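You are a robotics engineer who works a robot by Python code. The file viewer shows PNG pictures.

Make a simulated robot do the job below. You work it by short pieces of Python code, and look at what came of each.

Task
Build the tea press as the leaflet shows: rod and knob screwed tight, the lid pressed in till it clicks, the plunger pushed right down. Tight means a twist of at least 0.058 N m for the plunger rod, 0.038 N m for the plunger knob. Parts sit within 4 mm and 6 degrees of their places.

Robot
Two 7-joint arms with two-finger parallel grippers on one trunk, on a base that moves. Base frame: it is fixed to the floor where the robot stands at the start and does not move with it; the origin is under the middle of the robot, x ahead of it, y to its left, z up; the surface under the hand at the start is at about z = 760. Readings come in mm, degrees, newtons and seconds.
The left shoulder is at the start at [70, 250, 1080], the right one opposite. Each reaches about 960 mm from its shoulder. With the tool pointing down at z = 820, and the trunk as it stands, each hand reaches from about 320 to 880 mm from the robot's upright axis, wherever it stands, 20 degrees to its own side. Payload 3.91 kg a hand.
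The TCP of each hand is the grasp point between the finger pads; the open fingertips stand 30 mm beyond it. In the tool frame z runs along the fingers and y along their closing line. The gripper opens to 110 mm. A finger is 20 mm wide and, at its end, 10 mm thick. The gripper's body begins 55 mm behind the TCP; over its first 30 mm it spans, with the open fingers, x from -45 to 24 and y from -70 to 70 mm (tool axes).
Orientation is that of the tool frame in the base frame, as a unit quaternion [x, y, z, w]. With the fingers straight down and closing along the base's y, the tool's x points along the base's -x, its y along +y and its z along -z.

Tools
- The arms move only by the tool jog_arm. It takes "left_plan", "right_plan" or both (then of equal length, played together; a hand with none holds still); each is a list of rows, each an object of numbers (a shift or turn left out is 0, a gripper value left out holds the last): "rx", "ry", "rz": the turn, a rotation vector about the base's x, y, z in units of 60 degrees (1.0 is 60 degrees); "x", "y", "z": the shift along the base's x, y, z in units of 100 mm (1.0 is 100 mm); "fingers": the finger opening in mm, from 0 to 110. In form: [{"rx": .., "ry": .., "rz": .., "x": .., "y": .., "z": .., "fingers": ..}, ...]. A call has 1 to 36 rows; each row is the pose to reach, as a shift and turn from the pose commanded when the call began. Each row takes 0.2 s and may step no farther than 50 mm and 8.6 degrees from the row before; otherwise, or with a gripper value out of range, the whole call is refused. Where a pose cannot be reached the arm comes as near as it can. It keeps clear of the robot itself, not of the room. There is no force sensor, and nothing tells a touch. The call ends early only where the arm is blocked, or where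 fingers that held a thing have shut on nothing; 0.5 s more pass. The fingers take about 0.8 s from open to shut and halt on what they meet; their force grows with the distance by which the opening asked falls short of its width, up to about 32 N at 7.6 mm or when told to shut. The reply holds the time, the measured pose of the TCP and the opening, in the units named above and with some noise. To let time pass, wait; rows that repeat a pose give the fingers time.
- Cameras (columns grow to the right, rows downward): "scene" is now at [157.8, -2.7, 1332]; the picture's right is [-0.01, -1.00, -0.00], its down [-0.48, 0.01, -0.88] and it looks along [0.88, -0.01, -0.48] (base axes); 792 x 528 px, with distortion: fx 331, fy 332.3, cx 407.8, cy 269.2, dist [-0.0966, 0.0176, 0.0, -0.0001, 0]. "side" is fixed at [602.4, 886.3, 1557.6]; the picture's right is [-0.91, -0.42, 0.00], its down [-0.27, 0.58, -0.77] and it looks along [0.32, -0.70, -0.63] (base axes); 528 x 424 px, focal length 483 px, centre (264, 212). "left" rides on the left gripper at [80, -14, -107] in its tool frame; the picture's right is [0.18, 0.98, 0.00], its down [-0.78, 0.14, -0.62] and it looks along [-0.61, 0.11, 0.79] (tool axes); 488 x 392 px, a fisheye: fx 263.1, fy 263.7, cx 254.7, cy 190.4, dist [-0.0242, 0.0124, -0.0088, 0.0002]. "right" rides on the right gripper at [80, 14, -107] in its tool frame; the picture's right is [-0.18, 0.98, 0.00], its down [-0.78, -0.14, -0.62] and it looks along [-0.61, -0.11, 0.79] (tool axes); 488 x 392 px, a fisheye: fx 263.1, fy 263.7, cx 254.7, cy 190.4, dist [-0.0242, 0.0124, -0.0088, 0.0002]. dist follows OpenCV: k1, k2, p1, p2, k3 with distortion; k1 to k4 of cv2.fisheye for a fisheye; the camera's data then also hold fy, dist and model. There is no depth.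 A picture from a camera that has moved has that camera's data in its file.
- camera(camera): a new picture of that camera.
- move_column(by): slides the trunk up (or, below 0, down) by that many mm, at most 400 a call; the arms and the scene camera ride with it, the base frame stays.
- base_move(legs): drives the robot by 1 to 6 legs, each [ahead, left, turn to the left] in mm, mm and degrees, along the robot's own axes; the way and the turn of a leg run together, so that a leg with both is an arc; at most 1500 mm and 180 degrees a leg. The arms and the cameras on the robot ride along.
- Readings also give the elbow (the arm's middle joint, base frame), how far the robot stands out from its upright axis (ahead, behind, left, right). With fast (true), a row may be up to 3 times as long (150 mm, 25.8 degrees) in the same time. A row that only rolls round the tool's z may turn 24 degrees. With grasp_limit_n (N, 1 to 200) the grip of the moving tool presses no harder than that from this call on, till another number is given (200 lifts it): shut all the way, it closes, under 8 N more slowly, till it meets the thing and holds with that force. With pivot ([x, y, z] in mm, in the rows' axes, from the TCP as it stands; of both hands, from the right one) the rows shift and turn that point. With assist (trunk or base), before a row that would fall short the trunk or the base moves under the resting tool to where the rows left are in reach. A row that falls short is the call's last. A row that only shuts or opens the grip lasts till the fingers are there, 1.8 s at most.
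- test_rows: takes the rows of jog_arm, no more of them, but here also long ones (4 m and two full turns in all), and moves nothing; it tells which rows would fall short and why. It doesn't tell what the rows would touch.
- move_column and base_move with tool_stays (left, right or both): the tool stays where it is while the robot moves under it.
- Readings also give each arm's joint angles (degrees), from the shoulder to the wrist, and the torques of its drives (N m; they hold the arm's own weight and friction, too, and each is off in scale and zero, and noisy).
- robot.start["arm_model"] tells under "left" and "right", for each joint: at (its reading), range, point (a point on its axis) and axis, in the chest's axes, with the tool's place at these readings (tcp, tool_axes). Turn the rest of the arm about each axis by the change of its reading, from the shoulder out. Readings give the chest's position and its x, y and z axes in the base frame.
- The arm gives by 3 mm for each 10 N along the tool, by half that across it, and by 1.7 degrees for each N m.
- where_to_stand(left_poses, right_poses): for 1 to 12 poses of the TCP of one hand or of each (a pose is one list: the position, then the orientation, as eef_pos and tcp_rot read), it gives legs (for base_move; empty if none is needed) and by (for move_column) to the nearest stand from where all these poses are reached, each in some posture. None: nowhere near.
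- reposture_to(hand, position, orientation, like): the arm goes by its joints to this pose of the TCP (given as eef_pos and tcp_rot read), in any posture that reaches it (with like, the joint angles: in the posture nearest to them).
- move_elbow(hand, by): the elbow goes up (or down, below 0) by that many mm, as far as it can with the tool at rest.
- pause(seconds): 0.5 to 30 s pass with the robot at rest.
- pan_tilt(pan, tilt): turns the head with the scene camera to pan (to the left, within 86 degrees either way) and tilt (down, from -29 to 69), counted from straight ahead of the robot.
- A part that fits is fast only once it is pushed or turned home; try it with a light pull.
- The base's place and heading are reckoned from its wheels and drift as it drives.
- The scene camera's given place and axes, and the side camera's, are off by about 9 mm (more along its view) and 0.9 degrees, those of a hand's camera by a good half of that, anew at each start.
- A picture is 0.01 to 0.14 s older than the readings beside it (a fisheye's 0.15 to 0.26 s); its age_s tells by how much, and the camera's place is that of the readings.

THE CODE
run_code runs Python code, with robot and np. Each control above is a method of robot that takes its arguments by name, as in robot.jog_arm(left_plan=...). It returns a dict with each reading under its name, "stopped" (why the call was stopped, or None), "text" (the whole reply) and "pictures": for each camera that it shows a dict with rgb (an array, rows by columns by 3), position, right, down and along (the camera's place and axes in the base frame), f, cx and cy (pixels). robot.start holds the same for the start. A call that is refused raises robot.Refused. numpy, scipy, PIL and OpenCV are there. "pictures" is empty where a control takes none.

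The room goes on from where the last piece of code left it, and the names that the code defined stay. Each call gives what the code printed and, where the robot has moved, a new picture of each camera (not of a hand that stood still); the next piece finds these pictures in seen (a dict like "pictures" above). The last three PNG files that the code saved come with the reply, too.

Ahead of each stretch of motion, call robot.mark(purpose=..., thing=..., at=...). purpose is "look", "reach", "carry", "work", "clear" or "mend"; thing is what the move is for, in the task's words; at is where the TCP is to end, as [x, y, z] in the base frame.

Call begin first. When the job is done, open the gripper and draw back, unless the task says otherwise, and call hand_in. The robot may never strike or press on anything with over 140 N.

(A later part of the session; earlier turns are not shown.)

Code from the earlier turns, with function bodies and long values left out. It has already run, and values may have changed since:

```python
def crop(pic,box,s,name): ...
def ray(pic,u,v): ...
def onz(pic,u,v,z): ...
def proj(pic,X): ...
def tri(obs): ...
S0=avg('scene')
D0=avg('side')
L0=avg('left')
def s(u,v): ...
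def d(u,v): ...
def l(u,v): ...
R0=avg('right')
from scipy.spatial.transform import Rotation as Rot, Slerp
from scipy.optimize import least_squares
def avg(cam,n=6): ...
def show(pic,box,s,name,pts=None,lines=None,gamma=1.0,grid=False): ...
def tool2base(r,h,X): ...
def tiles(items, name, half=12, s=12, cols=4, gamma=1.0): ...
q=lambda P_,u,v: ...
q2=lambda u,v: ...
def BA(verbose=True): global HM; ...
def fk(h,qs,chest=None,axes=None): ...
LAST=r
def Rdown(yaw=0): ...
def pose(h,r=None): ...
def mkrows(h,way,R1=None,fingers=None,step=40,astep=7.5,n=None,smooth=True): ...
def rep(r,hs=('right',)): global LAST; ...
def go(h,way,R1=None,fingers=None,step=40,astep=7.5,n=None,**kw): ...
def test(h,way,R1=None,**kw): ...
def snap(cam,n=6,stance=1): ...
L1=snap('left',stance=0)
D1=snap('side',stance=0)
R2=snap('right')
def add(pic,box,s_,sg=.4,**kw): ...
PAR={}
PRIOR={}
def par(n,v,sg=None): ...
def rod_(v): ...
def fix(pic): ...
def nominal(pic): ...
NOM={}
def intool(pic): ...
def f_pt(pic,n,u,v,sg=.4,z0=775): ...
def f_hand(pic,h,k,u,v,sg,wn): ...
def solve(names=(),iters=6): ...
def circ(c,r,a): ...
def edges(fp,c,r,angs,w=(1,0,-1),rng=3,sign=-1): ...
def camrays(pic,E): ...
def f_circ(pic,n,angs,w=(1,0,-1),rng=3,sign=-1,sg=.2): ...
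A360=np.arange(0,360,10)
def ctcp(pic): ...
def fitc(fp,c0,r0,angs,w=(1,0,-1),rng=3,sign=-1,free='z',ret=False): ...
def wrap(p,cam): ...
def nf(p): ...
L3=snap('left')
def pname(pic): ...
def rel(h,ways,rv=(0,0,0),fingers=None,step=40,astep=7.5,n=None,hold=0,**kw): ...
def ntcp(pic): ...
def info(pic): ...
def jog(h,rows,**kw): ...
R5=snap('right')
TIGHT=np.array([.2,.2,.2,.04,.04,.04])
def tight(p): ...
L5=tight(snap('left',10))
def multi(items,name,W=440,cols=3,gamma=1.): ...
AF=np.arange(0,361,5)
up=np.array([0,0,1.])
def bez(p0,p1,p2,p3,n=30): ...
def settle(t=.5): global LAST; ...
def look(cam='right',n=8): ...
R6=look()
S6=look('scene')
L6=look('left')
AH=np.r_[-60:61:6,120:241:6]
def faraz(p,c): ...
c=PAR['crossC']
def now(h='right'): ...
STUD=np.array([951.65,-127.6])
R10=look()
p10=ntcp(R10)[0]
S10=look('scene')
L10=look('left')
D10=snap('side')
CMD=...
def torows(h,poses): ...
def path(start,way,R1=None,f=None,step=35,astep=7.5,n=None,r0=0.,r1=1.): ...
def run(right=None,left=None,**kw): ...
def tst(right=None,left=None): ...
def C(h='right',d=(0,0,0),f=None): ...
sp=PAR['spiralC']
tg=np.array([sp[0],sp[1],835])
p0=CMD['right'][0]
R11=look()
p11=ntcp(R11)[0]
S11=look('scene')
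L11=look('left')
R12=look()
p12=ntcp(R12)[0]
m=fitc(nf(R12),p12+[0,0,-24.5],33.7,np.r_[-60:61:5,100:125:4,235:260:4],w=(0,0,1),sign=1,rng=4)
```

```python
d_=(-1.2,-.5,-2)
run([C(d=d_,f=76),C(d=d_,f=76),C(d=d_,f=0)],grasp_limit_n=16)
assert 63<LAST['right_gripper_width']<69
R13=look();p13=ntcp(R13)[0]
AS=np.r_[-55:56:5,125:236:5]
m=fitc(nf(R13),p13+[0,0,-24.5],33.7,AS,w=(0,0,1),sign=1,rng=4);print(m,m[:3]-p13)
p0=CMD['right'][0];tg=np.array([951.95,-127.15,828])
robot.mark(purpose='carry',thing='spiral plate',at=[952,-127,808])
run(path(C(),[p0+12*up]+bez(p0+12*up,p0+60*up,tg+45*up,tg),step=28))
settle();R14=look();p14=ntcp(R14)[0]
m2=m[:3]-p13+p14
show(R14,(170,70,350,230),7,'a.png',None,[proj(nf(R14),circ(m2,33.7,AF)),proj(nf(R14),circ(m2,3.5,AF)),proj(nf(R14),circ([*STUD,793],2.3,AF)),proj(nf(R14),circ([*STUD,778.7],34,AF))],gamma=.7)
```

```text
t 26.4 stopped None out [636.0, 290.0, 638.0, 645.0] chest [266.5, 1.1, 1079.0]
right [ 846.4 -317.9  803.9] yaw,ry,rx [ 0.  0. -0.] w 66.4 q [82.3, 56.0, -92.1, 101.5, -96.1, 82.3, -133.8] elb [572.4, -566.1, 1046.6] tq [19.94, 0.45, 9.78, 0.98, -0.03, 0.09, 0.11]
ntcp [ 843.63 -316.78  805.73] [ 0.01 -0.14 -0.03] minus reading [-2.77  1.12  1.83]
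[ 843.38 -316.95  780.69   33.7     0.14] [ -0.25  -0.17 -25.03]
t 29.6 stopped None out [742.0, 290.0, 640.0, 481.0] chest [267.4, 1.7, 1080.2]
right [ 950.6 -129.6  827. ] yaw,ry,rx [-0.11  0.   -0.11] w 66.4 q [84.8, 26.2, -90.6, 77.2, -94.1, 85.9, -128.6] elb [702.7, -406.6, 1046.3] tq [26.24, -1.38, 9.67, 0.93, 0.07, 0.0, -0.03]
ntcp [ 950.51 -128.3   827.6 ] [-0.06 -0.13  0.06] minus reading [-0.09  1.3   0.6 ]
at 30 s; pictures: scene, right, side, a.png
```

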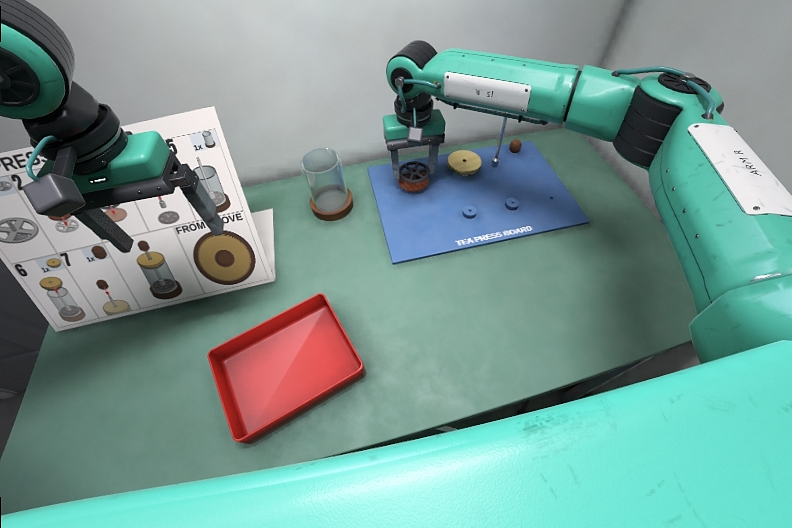

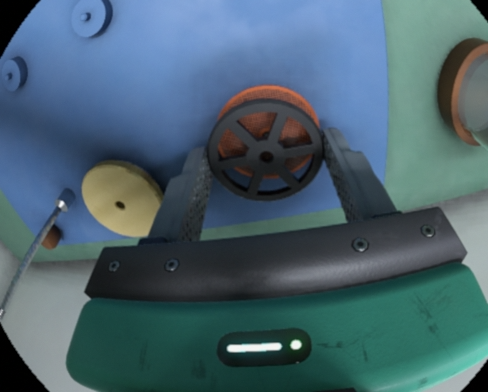

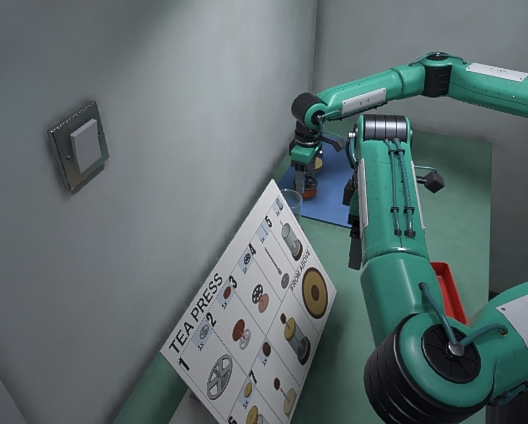

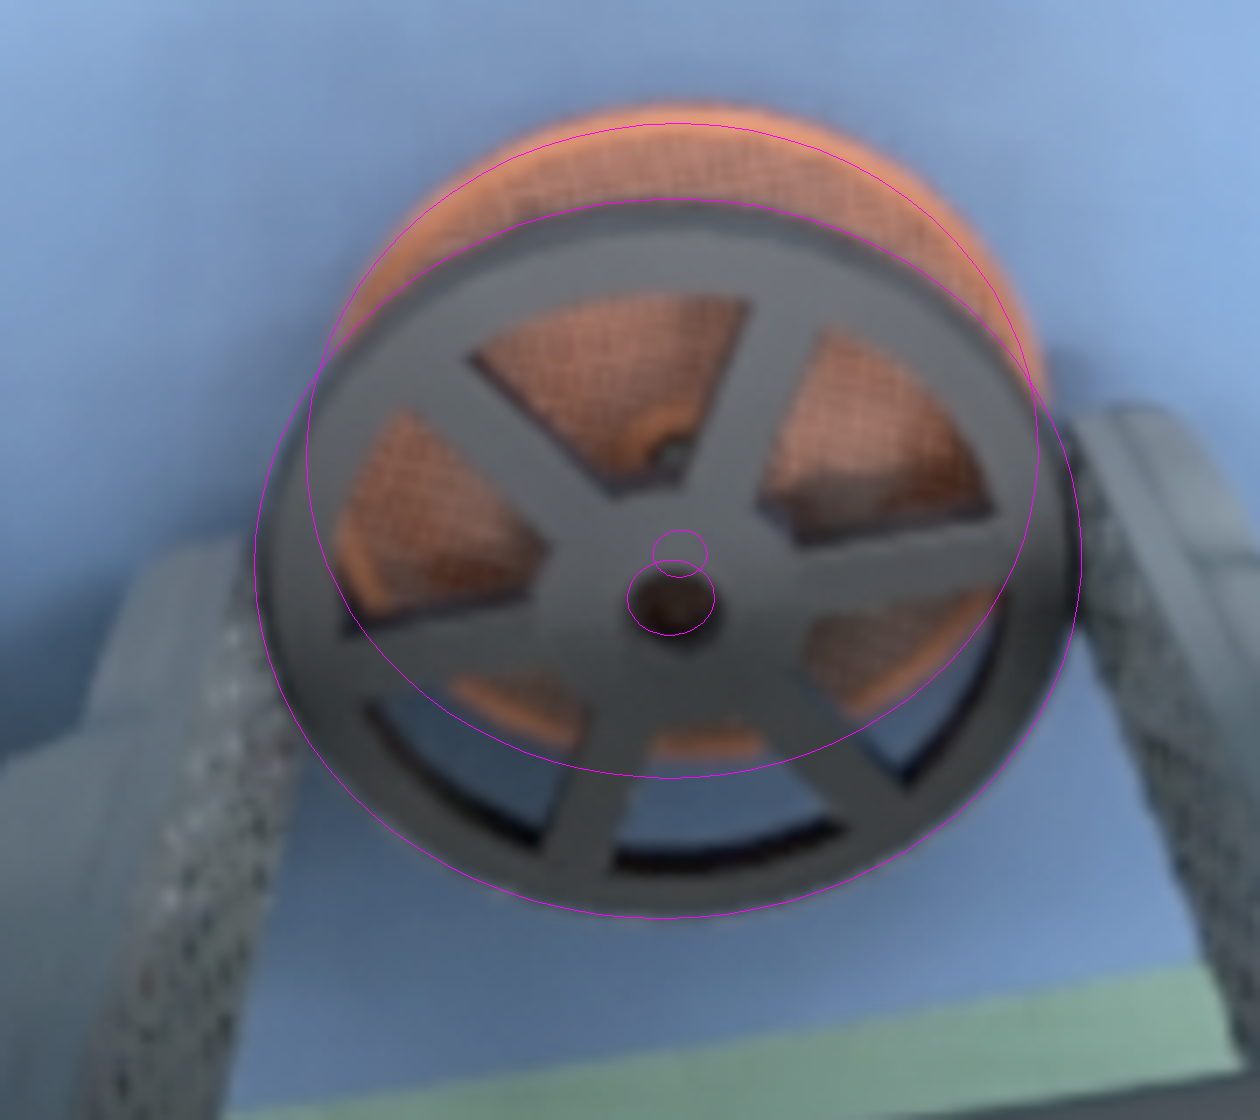

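```python
f14=nf(R14)
mm,E=fitc(f14,[949.6,-126.8,778.7],34,np.r_[108:235:4,-20:-2:3,15:50:4,-60:-36:4],ret=True);print('mesh',mm,mm[:3]-p14)
# top face of the spiral plate: far silhouette + near top edge
zt=p14[2]-23.5;ct=np.array([p14[0]-.3,p14[1],zt])
E1=edges(f14,ct,33.5,np.r_[-70:50:4],w=(0,0,1),sign=1,rng=2);E2=edges(f14,ct,33.4,np.r_[140:205:4],w=(1,1,1),sign=-1,rng=1.2)
def fitE(fp,E,z=None,r=None):
    d=np.array([ray(fp,u,v)[1] for u,v in E])
    def f(x):
        zz=x[2] if z is None else z;rr=x[2] if r is None else r
        X=fp['position']+d*((zz-fp['position'][2])/d[:,2])[:,None];return np.hypot(X[:,0]-x[0],X[:,1]-x[1])-rr
    z0=z if z is not None else fp['position'][2]-140
    X=onz(fp,*E.mean(0),z0);so=least_squares(f,[X[0],X[1],z0 if z is None else 10],loss='soft_l1',f_scale=.2);return np.r_[so.x,np.median(abs(so.fun))]
for r_ in (33.3,33.6,33.9):
    o=fitE(f14,np.vstack([E1,E2]),r=r_);print(r_,o,o[:3]-p14)
E3=edges(f14,ct,3.8,A360,w=(1,1,1),sign=1,rng=2);print('hole',fitE(f14,E3,z=zt),zt)
show(R14,(170,70,350,230),7,'a.png',np.vstack([E,E1,E2,E3]),gamma=.7)
S14=look('scene');L14=look('left')
```

```text
mesh [ 950.3  -126.54  778.38   34.      0.07] [ -0.21   1.77 -49.22]
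33.3 [ 951.61 -128.49  801.42    0.04] [  1.1   -0.18 -26.18]
33.6 [ 952.3  -128.55  800.25    0.04] [  1.79  -0.25 -27.35]
33.9 [ 952.99 -128.62  799.09    0.04] [  2.48  -0.32 -28.52]
hole [ 950.48 -128.11    3.76    0.17] 804.1013588228379
ntcp [ 710.36  234.08 1000.06] [0.4  0.11 0.04] minus reading [1.76 3.08 1.06]
at 30 s; pictures: a.png
```

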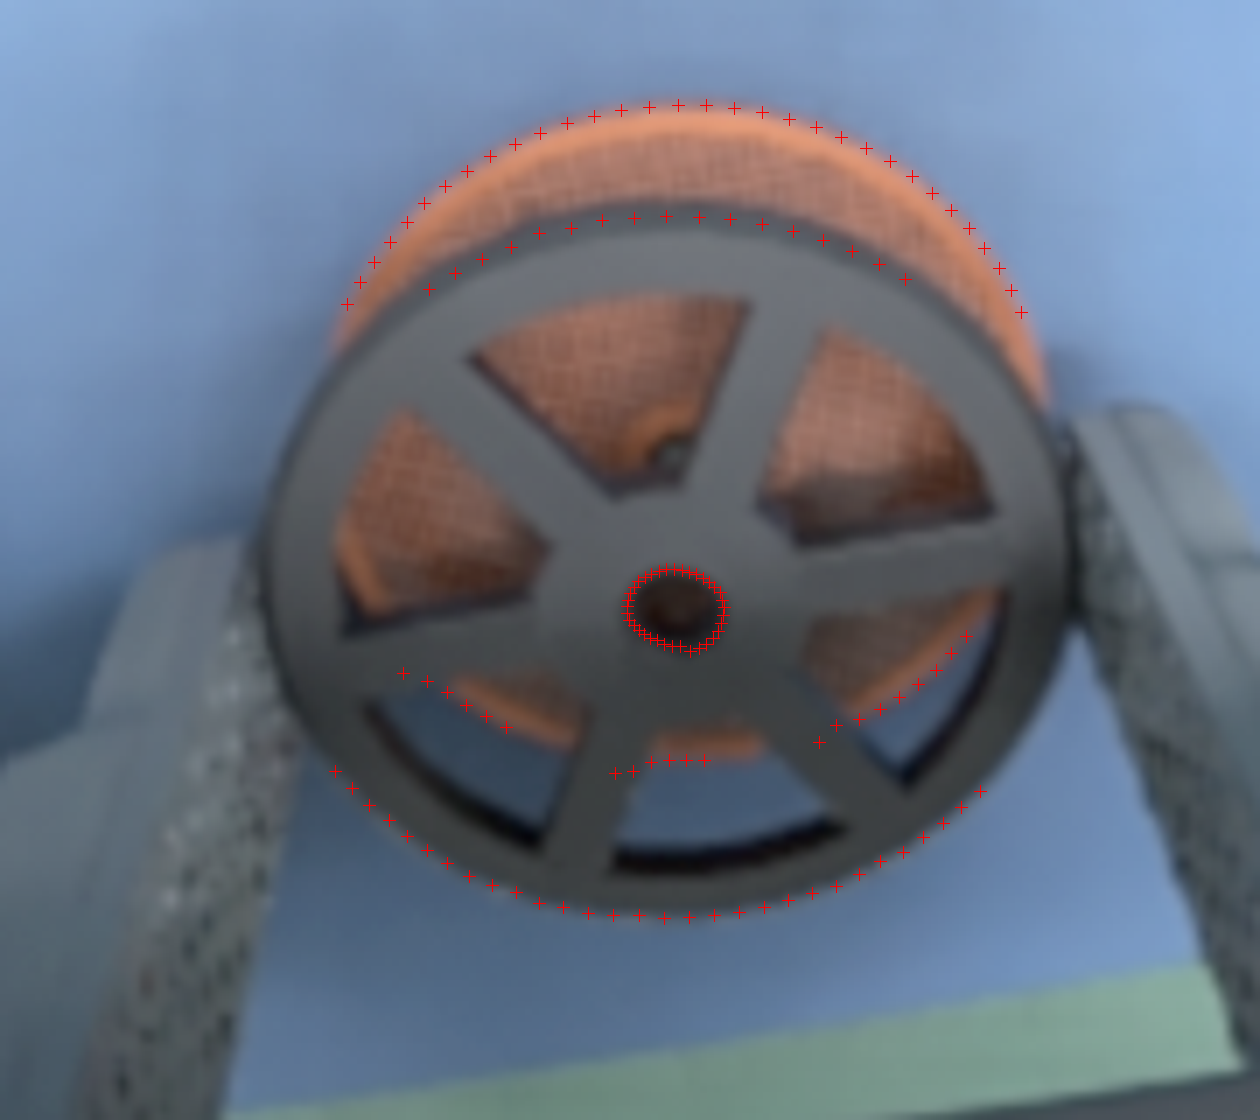

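```python
run([C(d=(-.6,1.6,-2)),C(d=(-.6,1.6,-5))])
settle();R15=look();p15=ntcp(R15)[0];f15=nf(R15)
mm=fitc(f15,[950.3,-126.8,778.7],34,np.r_[118:225:4,-20:-2:3,15:50:4,-60:-36:4]);print('mesh',mm,mm[:3]-p15)
ct=p15+[.4,.15,-24.3]
multi([(f15,ct,9,[]),(f15,ct,40,[circ(ct,3.76,AF),circ(mm[:3]+14.5*up,2.3,AF),circ(mm,34,AF)])],'a.png',W=600,cols=2,gamma=.6)
```

```text
t 30.8 stopped None out [742.0, 290.0, 640.0, 480.0] chest [267.5, 1.7, 1080.2]
right [ 949.8 -126.7  822.9] yaw,ry,rx [ 0.    0.   -0.11] w 66.4 q [84.5, 25.9, -90.8, 77.0, -94.3, 85.6, -128.5] elb [698.9, -406.5, 1043.6] tq [26.59, -1.57, 9.69, 0.59, -0.07, -0.06, 0.06]
ntcp [ 950.69 -125.98  822.4 ] [ 0.12 -0.05 -0.01] minus reading [ 0.79  0.62 -0.7 ]
mesh [ 950.99 -126.34  777.75   34.      0.06] [  0.29  -0.36 -44.65]
at 31 s; pictures: scene, right, side, a.png
```

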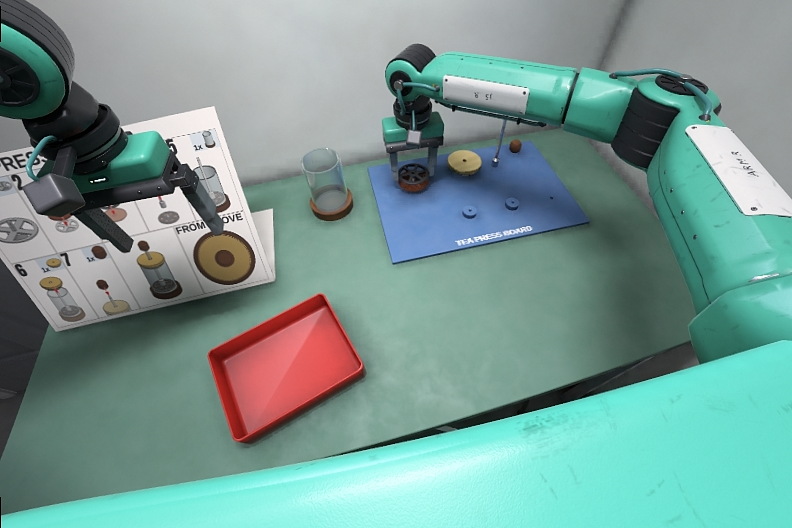

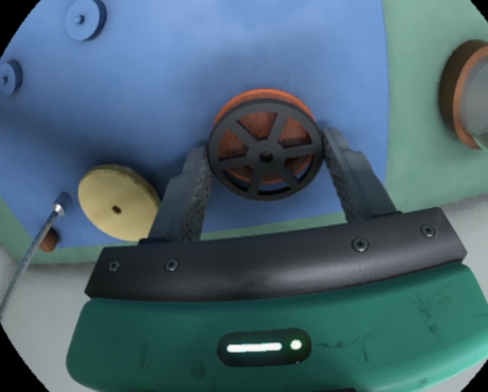

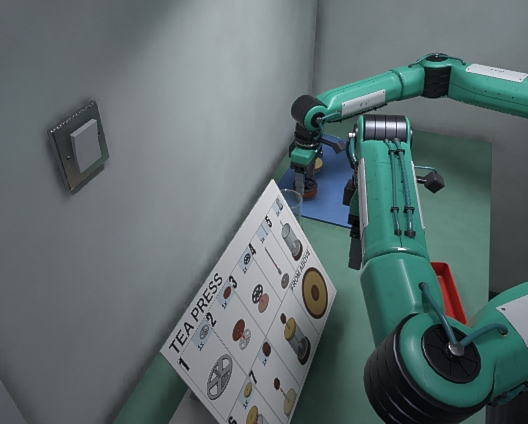

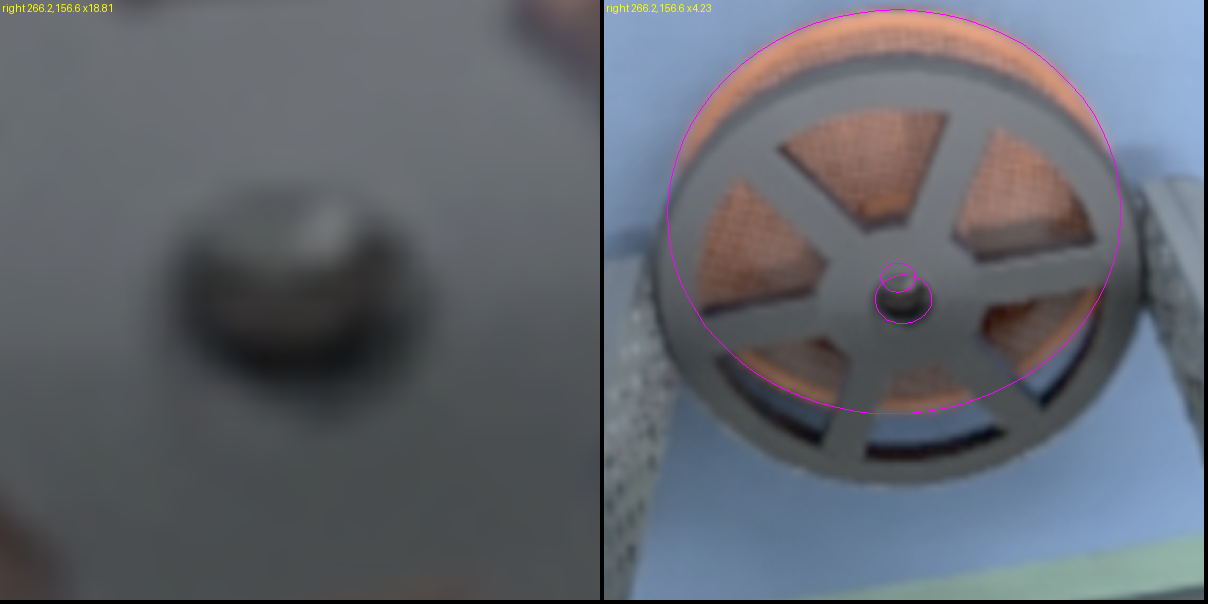

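```python
run([C(d=(0,-.3,z)) for z in (-1.5,-3.5,-6,-9,-12,-13.2)])
settle();R16=look();p16=ntcp(R16)[0];f16=nf(R16)
ct=p16+[.4,.15,-24.3];print(CMD['right'][0])
multi([(f16,ct,12,[]),(f16,ct,42,[circ(ct,3.76,AF)])],'a.png',W=600,cols=2,gamma=.6)
```

```text
t 32.8 stopped None out [741.0, 290.0, 640.0, 479.0] chest [267.1, 1.7, 1080.3]
right [ 950.  -126.5  810.5] yaw,ry,rx [ 0.   -0.11 -0.  ] w 66.4 q [83.5, 25.8, -91.1, 76.8, -95.0, 84.5, -128.5] elb [700.4, -400.5, 1038.6] tq [23.61, -0.38, 8.31, 0.29, 0.01, -0.07, 0.1]
ntcp [ 949.94 -125.79  810.27] [ 0.07 -0.19  0.13] minus reading [-0.06  0.71 -0.23]
[ 951.35 -125.85  809.8 ]
at 33 s; pictures: scene, right, side, a.png
```

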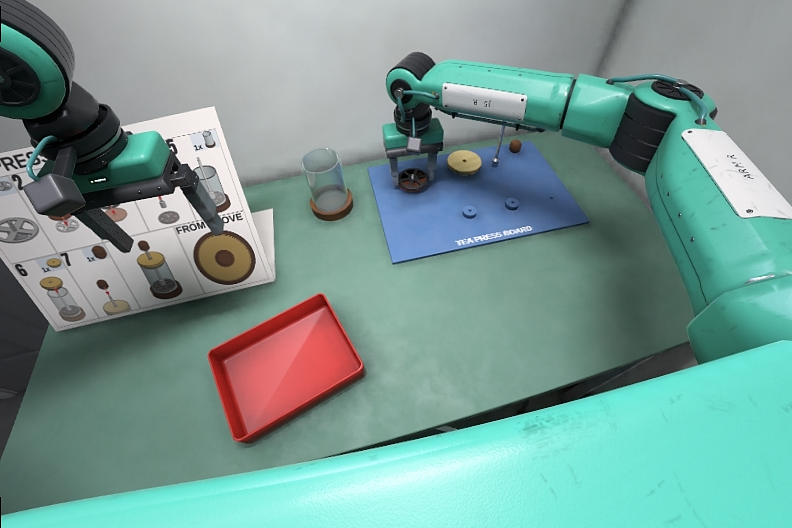

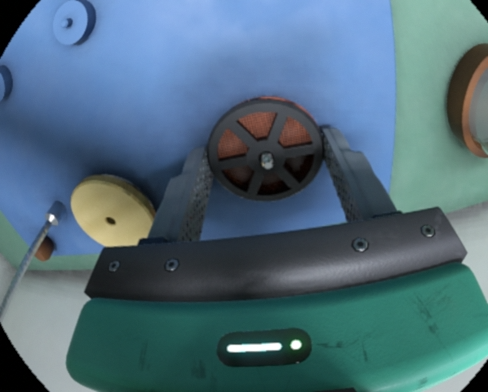

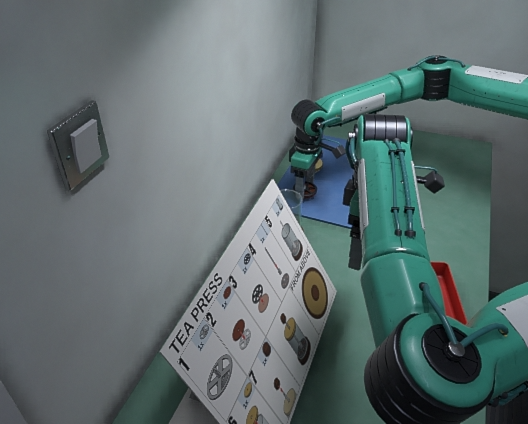

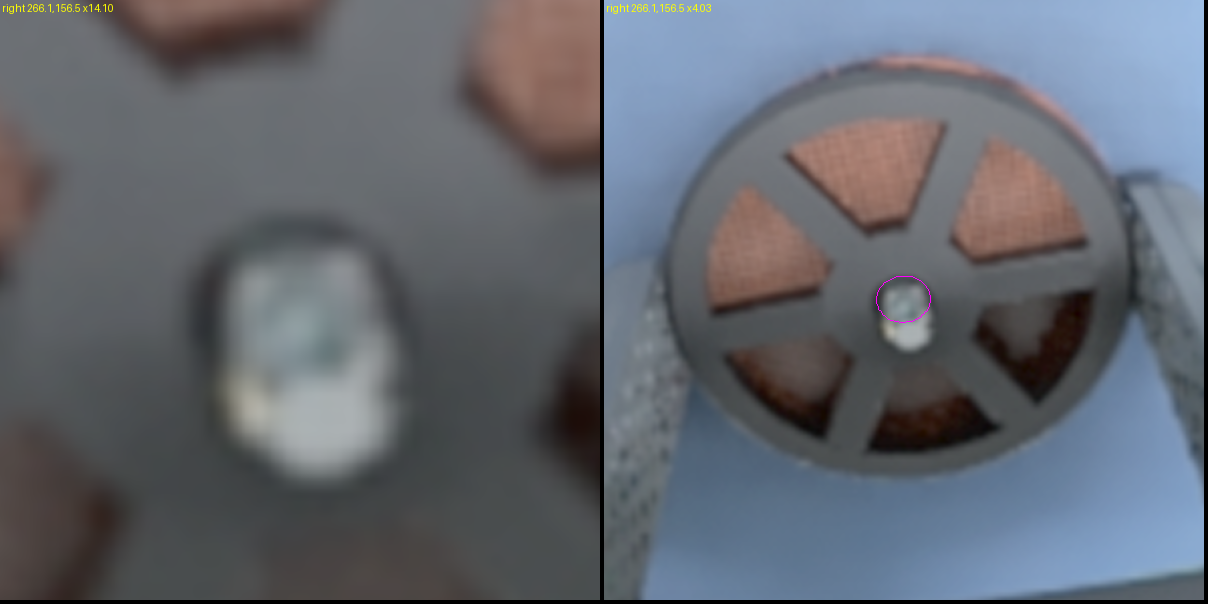

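```python
robot.mark(purpose='clear',thing='spiral plate',at=[951,-126,850])
run([C(f=80)]);settle()
R17=look();p17=ntcp(R17)[0];f17=nf(R17);S17=look('scene');L17=look('left')
ct=p17+[.4,.15,-26.3]
multi([(f17,ct,12,[]),(f17,ct,42,[circ(ct,3.76,AF)]),(nf(S17),ct,45,[]),(nf(L17),ct,45,[])],'a.png',W=600,cols=2,gamma=.6)
# rod
f_pt(R6,'rodtop',213/8-.5,130+1005/8-.5,.7)
solve(['rodtop','rodbase','knob'],3)
rb=np.array([*PAR['rodtop'][:2],765.3])
multi([(fix(p),rb+10*up,22,[circ(rb,8,AF),circ(rb+17*up,8,AF)]) for p in (R2,R6,S6)]+[(fix(p),PAR['rodtop']-8*up,22,[circ(PAR['rodtop'],3,AF)]) for p in (D0,R6,S6)],'b.png')
```

```text
t 33.9 stopped None out [741.0, 290.0, 639.0, 480.0] chest [267.5, 1.7, 1080.2]
right [ 949.5 -127.   807.5] yaw,ry,rx [ 0.  0. -0.] w 80.7 q [83.4, 25.8, -91.2, 76.9, -95.1, 84.4, -128.5] elb [698.6, -405.7, 1038.8] tq [27.01, -0.75, 9.56, 0.67, -0.01, 0.13, 0.12]
ntcp [ 949.64 -125.62  809.69] [ 0.03 -0.19  0.04] minus reading [0.24 1.38 1.79]
ntcp [ 710.39  233.98 1000.08] [0.39 0.1  0.04] minus reading [1.79 3.08 0.98]
rodtop [ 976.2  -325.8   909.16] +- [1.15 1.21 1.1 ]
rodbase [ 975.23 -326.78  768.43] +- [3.51 3.73 3.77]
knob [1019.95 -393.8   777.99] +- [3.9  4.22 3.85]
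bad []
at 34 s; pictures: scene, right, side, a.png, b.png
```

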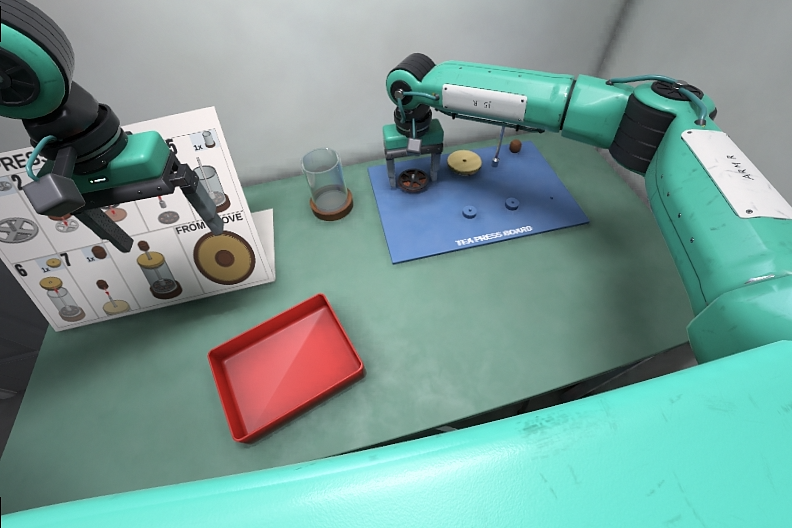

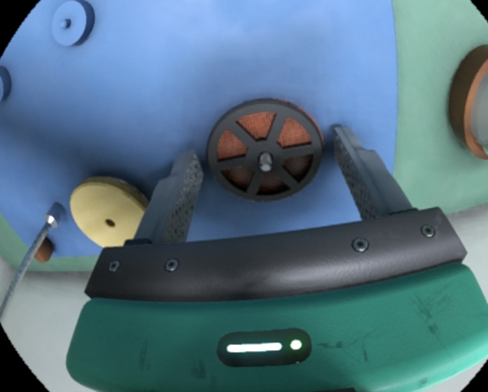

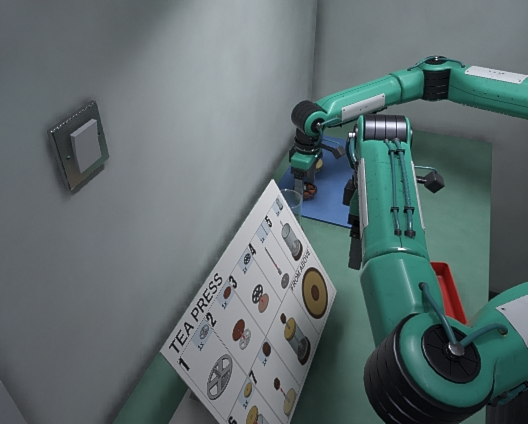

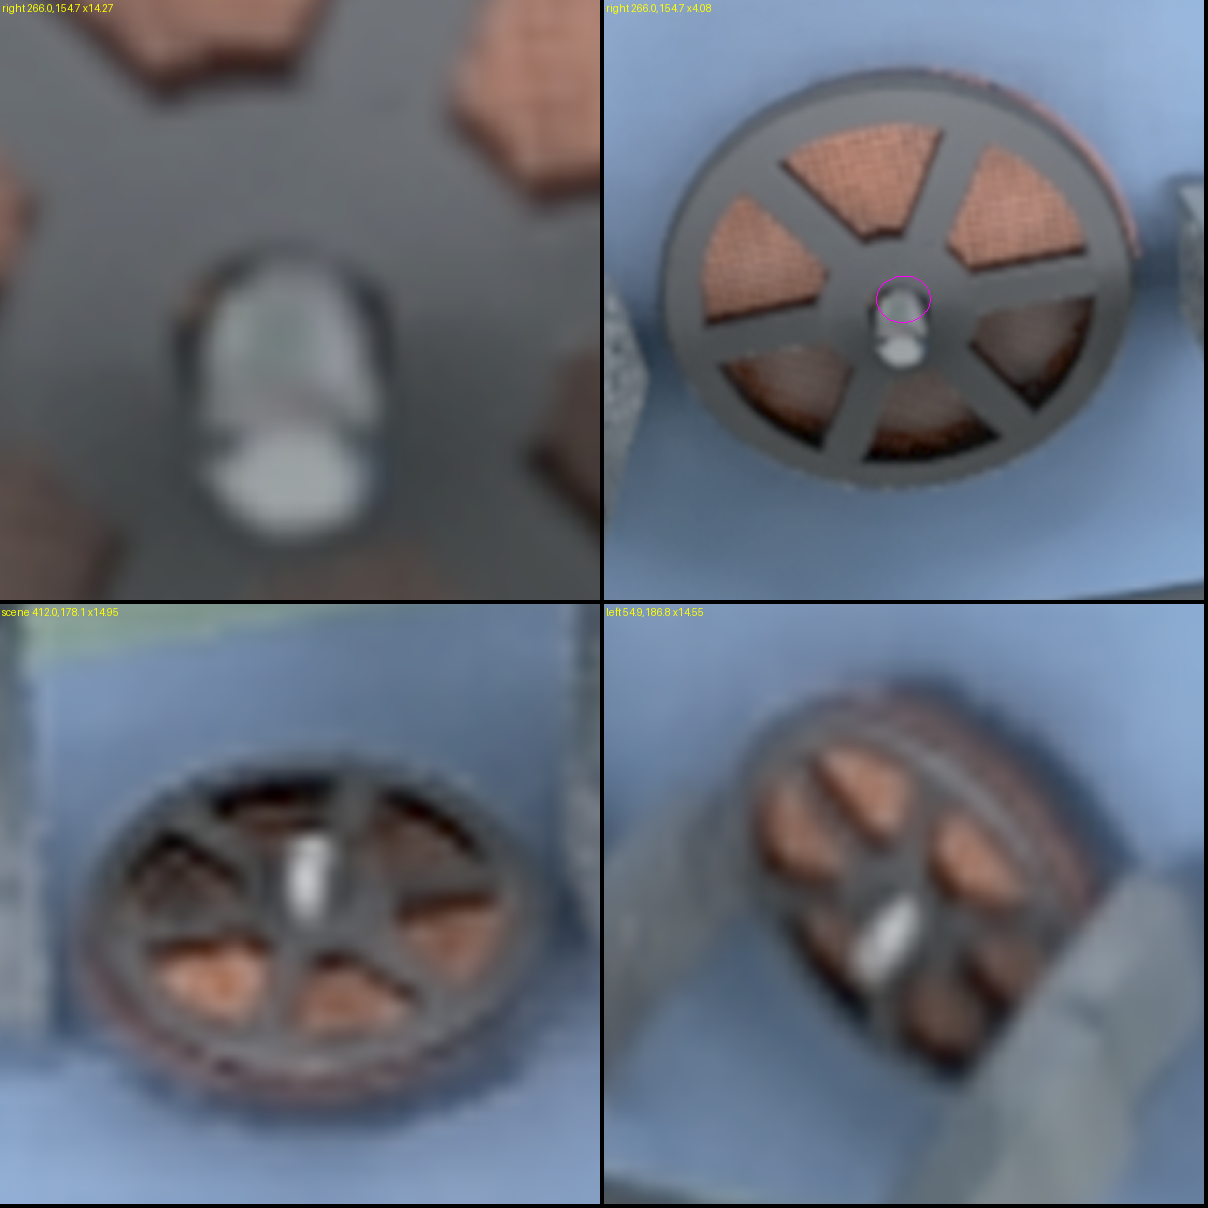

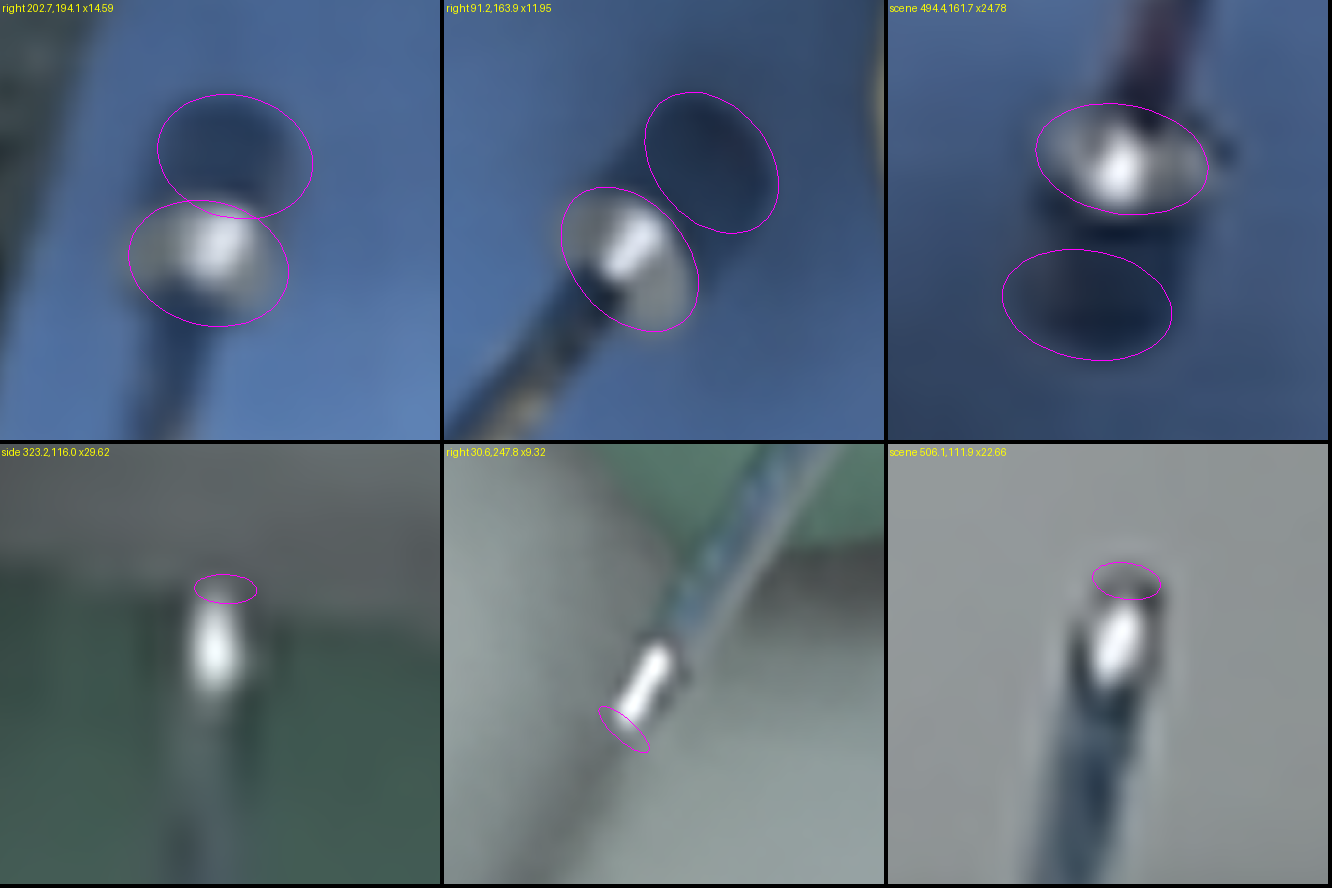

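```python
D17=snap('side')
def box(h,pic,lo,hi):
    p,R=pose(h,pic['st']);cs=[]
    for ax in range(3):
        for a in (0,1):
            for b in (0,1):
                e=np.zeros((2,3));o=[i for i in range(3) if i!=ax]
                e[:,ax]=[lo[ax],hi[ax]];e[:,o[0]]=(lo,hi)[a][o[0]];e[:,o[1]]=(lo,hi)[b][o[1]];cs.append(p+R.apply(e))
    return cs
def cambox(h,pic,w=20,hh=20,d0=-30,d1=0):
    p,R=pose(h,pic['st']);pos,A=NOM[h];cs=[]
    lo,hi=(-w,-hh,d0),(w,hh,d1)
    for ax in range(3):
        for a in (0,1):
            for b in (0,1):
                e=np.zeros((2,3));o=[i for i in range(3) if i!=ax]
                e[:,ax]=[lo[ax],hi[ax]];e[:,o[0]]=(lo,hi)[a][o[0]];e[:,o[1]]=(lo,hi)[b][o[1]];cs.append(p+R.apply(pos+e@A.T))
    return cs
multi([(fix(p),tool2base(p['st'],h,[30,0,-90]),140,cambox(h,p)+box(h,p,(-45,-70,-85),(24,70,-55))) for p,h in ((D17,'right'),(S17,'left'),(D0,'left'),(D1,'right'))],'a.png',W=650,cols=2,gamma=.7)
tiles([(S0,191,116),(S0,228,114),(S0,197,153),(D0,48,128),(D0,95,100),(D0,72,194)],'b.png',cols=3)
for a,b in (((191,116),(48,128)),((228,114),(95,100)),((197,153),(72,194))): print(tri([(fix(S0),*a),(fix(D0),*b)]))
print('table back edge',onz(fix(R6),440,175,760),onz(fix(R6),44,236,760),onz(fix(R6),120,224,760))
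print('door skirting',onz(fix(L1),445,126,0))
```

```text
(array([1033.7,  544.2, 1288. ]), [3.0, 3.0])
(array([1044.2,  453. , 1283.7]), [0.1, 0.1])
(array([1023.9,  547.8, 1198.9]), [2.9, 2.9])
table back edge [1069.03   86.49  760.  ] [1096.1  -553.42  760.  ] [1082.73 -349.41  760.  ]
door skirting [ 576.68 1328.84    0.  ]
at 34 s; pictures: a.png, b.png
```

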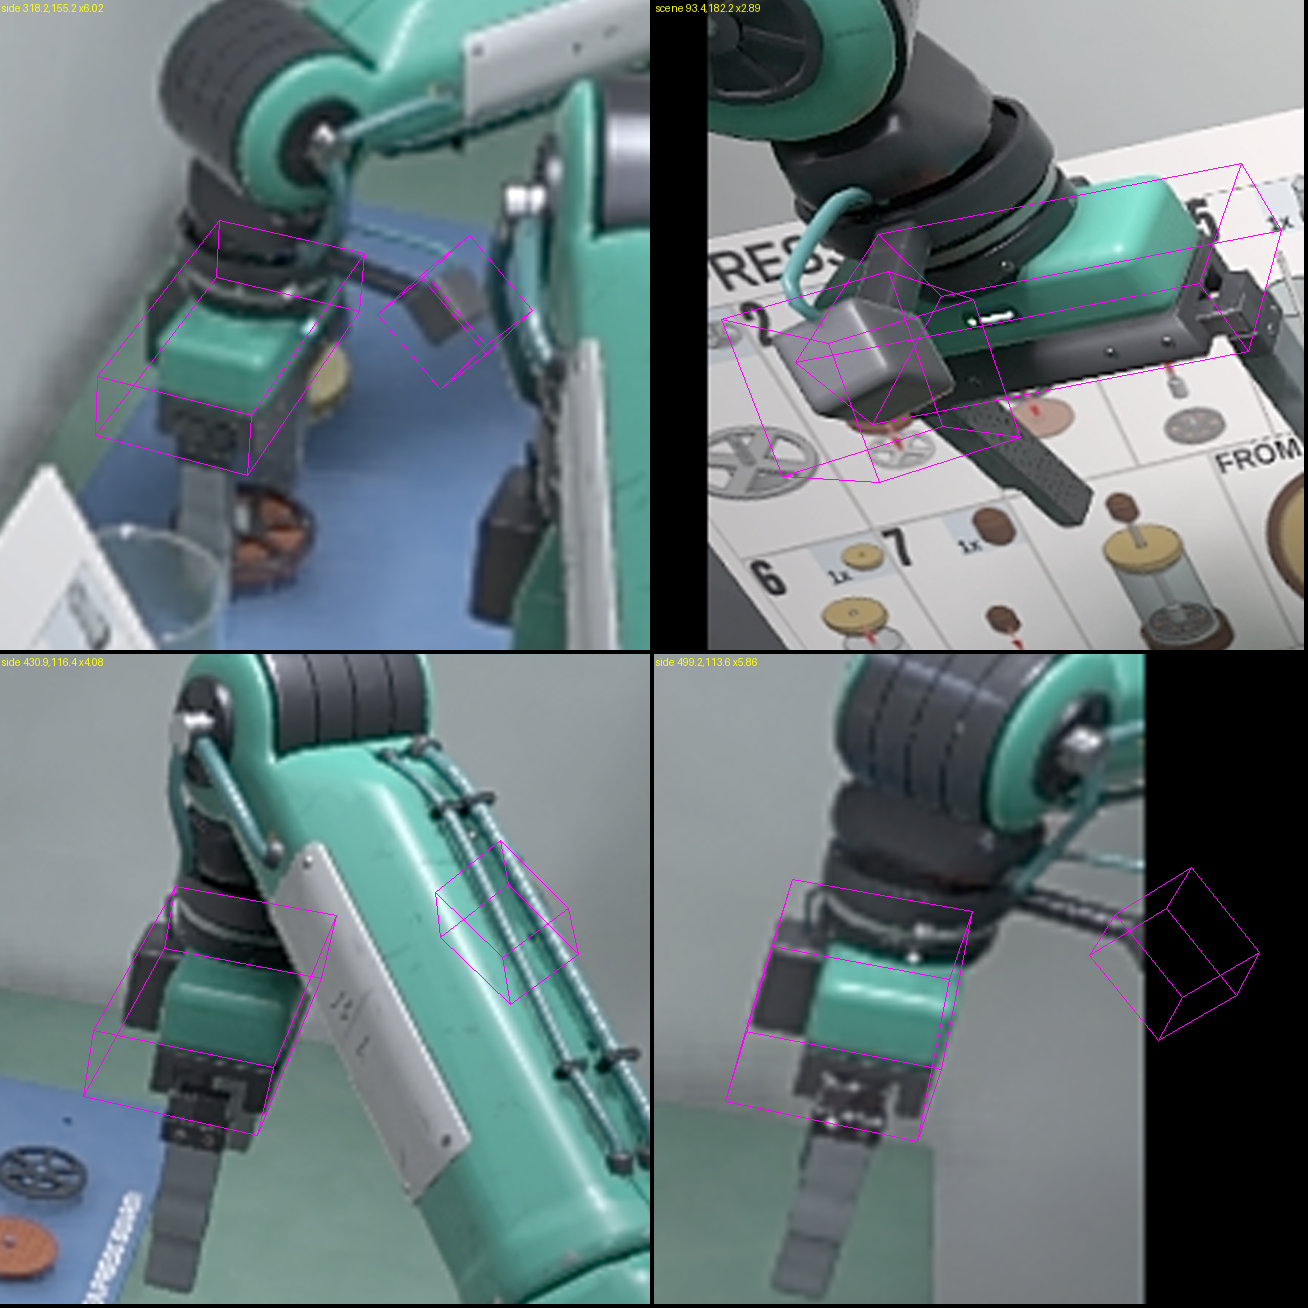

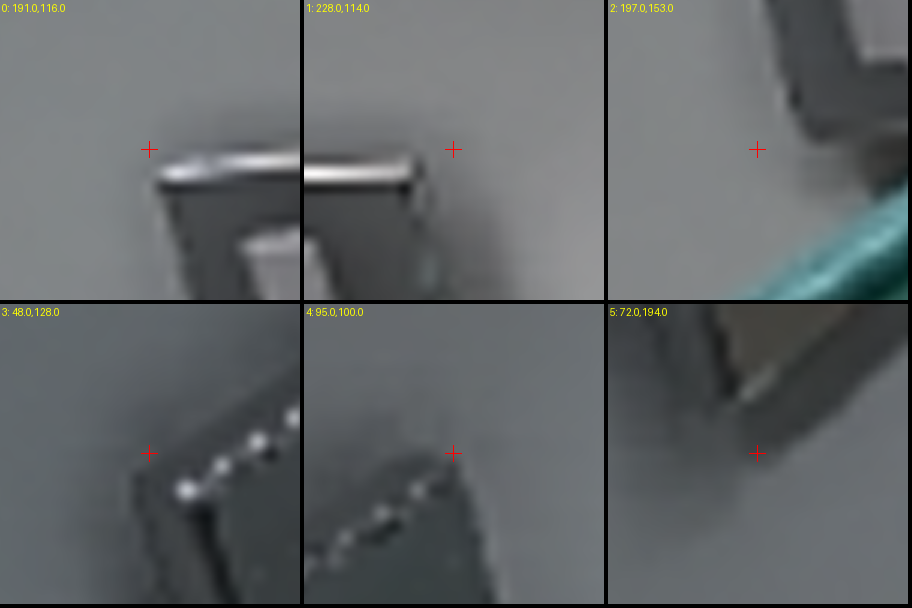

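```python
ATSTUD=CMD['right'][0].copy()
p0=CMD['right'][0];tg=np.array([977.3,-325.8,885]);top=tg+65*up
robot.mark(purpose='reach',thing='plunger rod',at=[977,-326,885])
ps=path(C(),[p0+25*up]+bez(p0+25*up,p0+150*up,top+45*up,top)+[tg],step=32)
ps=[(p,R,None if i<3 else 36) for i,(p,R,f) in enumerate(ps)]
print(np.array([p for p,R,f in ps]));tst(ps)
assert all(p[2]>948 for p,R,f in ps if 10<p[1]+325.8<50)
run(ps);settle();R18=look();p18=ntcp(R18)[0];S18=look('scene');D18=snap('side')
ax=np.array([[0,0,z] for z in range(-30,125,5)],float)
show(R18,(190,70,340,250),7,'a.png',None,[proj(intool(R18),ax)],gamma=.7)
```

```text
[[ 951.35 -125.85  825.19]
 [ 951.62 -127.97  855.82]
 [ 952.93 -137.99  884.74]
 [ 955.18 -155.35  909.94]
 [ 958.13 -178.07  930.4 ]
 [ 961.5  -204.05  946.45]
 [ 965.15 -232.15  958.39]
 [ 968.98 -261.66  966.12]
 [ 972.91 -292.01  968.6 ]
 [ 976.65 -320.82  960.4 ]
 [ 977.3  -325.8   931.16]
 [ 977.3  -325.8   900.39]
 [ 977.3  -325.8   885.  ]]
every row is in reach
t 38.0 stopped None out [767.0, 290.0, 639.0, 574.0] chest [265.1, 2.4, 1080.7]
right [ 977.5 -326.3  886.4] yaw,ry,rx [-0.34  0.11  0.34] w 35.4 q [88.6, 41.8, -87.9, 72.5, -91.2, 90.4, -148.8] elb [643.8, -501.5, 1077.6] tq [24.73, -1.39, 9.14, -0.29, -0.04, 0.0, 0.13]
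ntcp [ 977.92 -324.34  886.54] [-0.36 -0.07  0.38] minus reading [0.42 1.96 0.24]
at 39 s; pictures: scene, right, side, a.png
```

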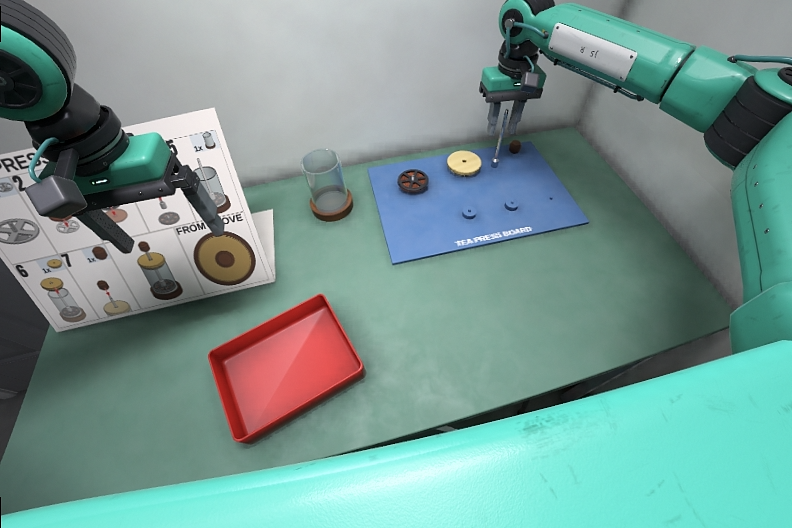

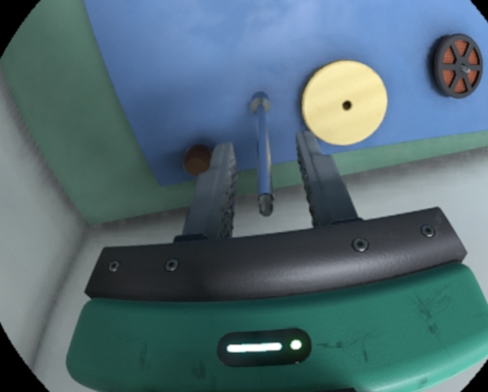

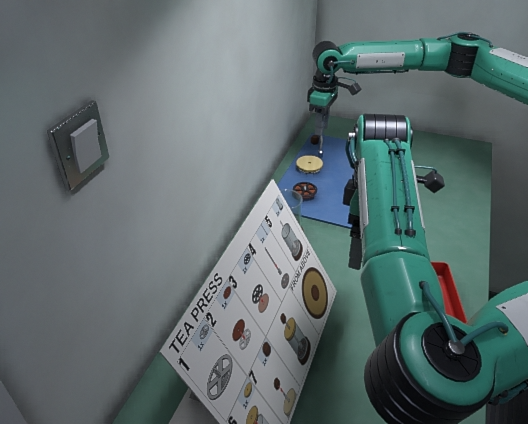

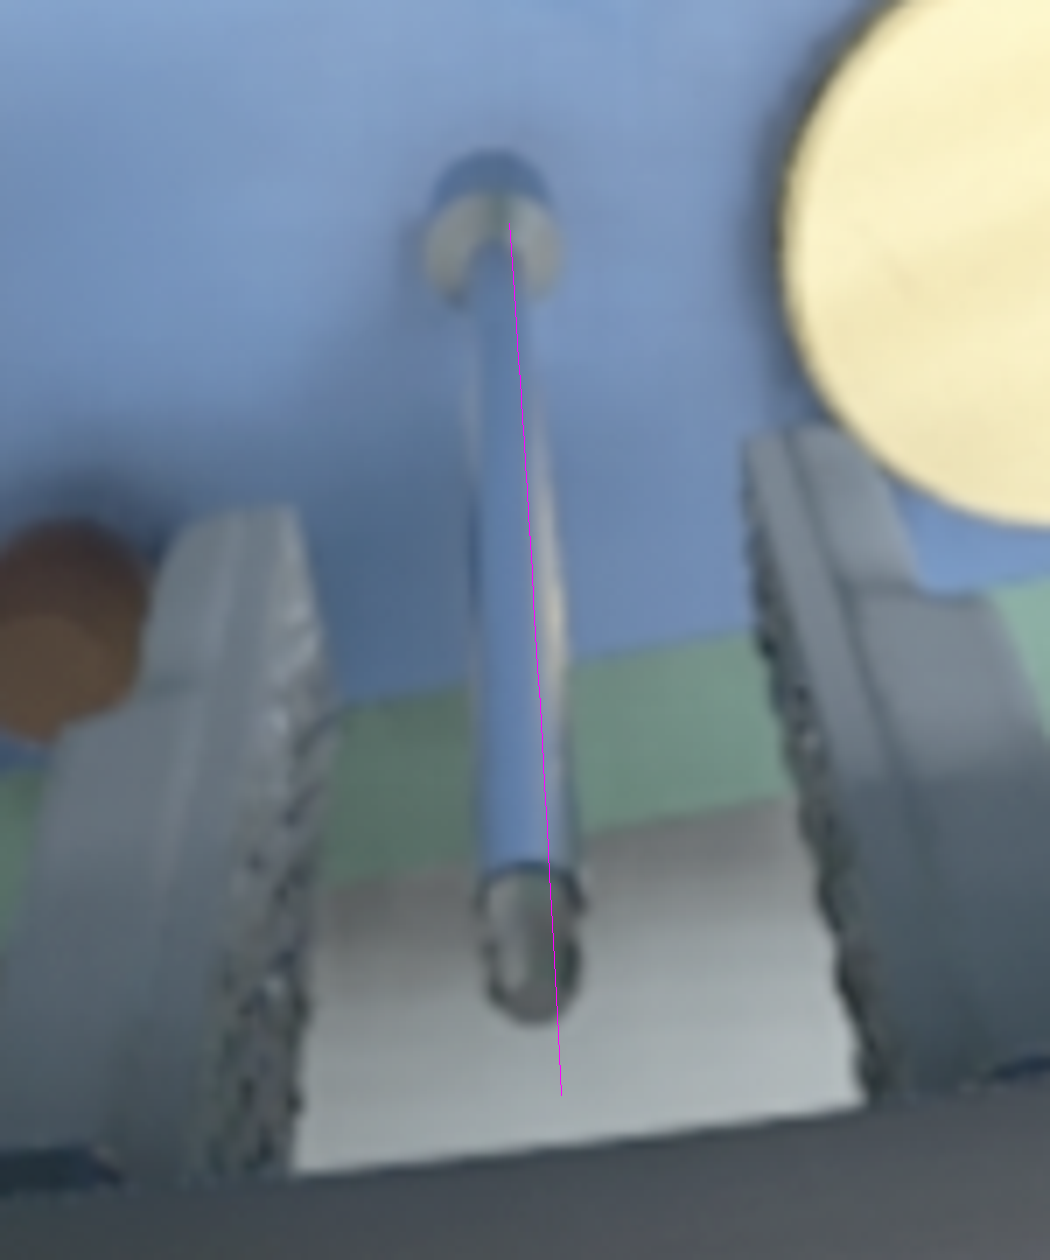

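```python
for p in (R5,R6,L5,L6,L0,R0,L3): PRIOR[p['id']]=(np.zeros(6),TIGHT)
par('hubC',[976.2,-325.8,782.3,8.3],[50]*4)
f_circ(R18,'lidC',np.r_[-20:150:5],w=(1,0,-.6),rng=3);solve([],2)
par('tipC',[976.2,-325.8,908.5],[50]*3)
f_pt(R18,'tipC',190+532/7-.5,70+990/7-.5,.5);f_pt(R6,'tipC',30.6+(624-664)/9.32,247.8+(729-664)/9.32,.7);f_pt(S6,'tipC',506.1+20/22.66,111.9-82/22.66,.4)
E=f_circ(R18,'hubC',np.r_[45:316:10],w=(1,0,-1),rng=2);E6=f_circ(R6,'hubC',np.r_[-30:210:10],w=(1,0,-1),rng=1.5);f_circ(R2,'hubC',np.r_[30:280:10],w=(1,0,-1),rng=1.5)
solve(['cam_right','lidC','hubC','tipC','rodtop',R18['id']],4)
pc,Rc=ctcp(R18);print(pc,'hub',PAR['hubC'][:3]-pc,'tip',PAR['tipC']-pc,(Rc*Rdown().inv()).as_euler('zyx',degrees=True))
h_=PAR['hubC'];t_=PAR['tipC']
axw=pc+Rc.apply(ax)
multi([(fix(R18),h_[:3],18,[circ(h_,h_[3],AF),circ(h_[:3]-17*up,h_[3],AF[20:53])]),(fix(R18),t_-5*up,12,[circ(t_,2.3,AF),circ(t_-11*up,3.4,AF)]),(fix(D18),t_-70*up,90,[]),(fix(S18),t_-60*up,90,[])],'a.png',W=600,cols=2)
```

```text
bad []
cam_right [-4.16  2.15  7.39 -0.01  0.   -0.49] +- [0.17 0.33 0.65 0.1  0.06 0.05]
lidC [ 984.52 -253.3   784.09   38.7 ] +- [0.6  0.37 0.87 0.15]
hubC [ 976.08 -326.34  782.72    8.04] +- [0.6  0.44 0.89 0.07]
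tipC [ 976.22 -326.38  908.86] +- [0.83 0.49 0.95]
rodtop [ 975.86 -325.35  909.56] +- [1.09 1.18 1.07]
p46 [-0.59 -0.13  0.54  0.   -0.04 -0.  ] +- [0.41 0.4  0.47 0.06 0.06 0.06]
bad []
[ 978.02 -325.04  886.02] hub [  -1.94   -1.31 -103.3 ] tip [-1.8  -1.34 22.84] [-0.38 -0.06  0.35]
at 39 s; pictures: a.png
```

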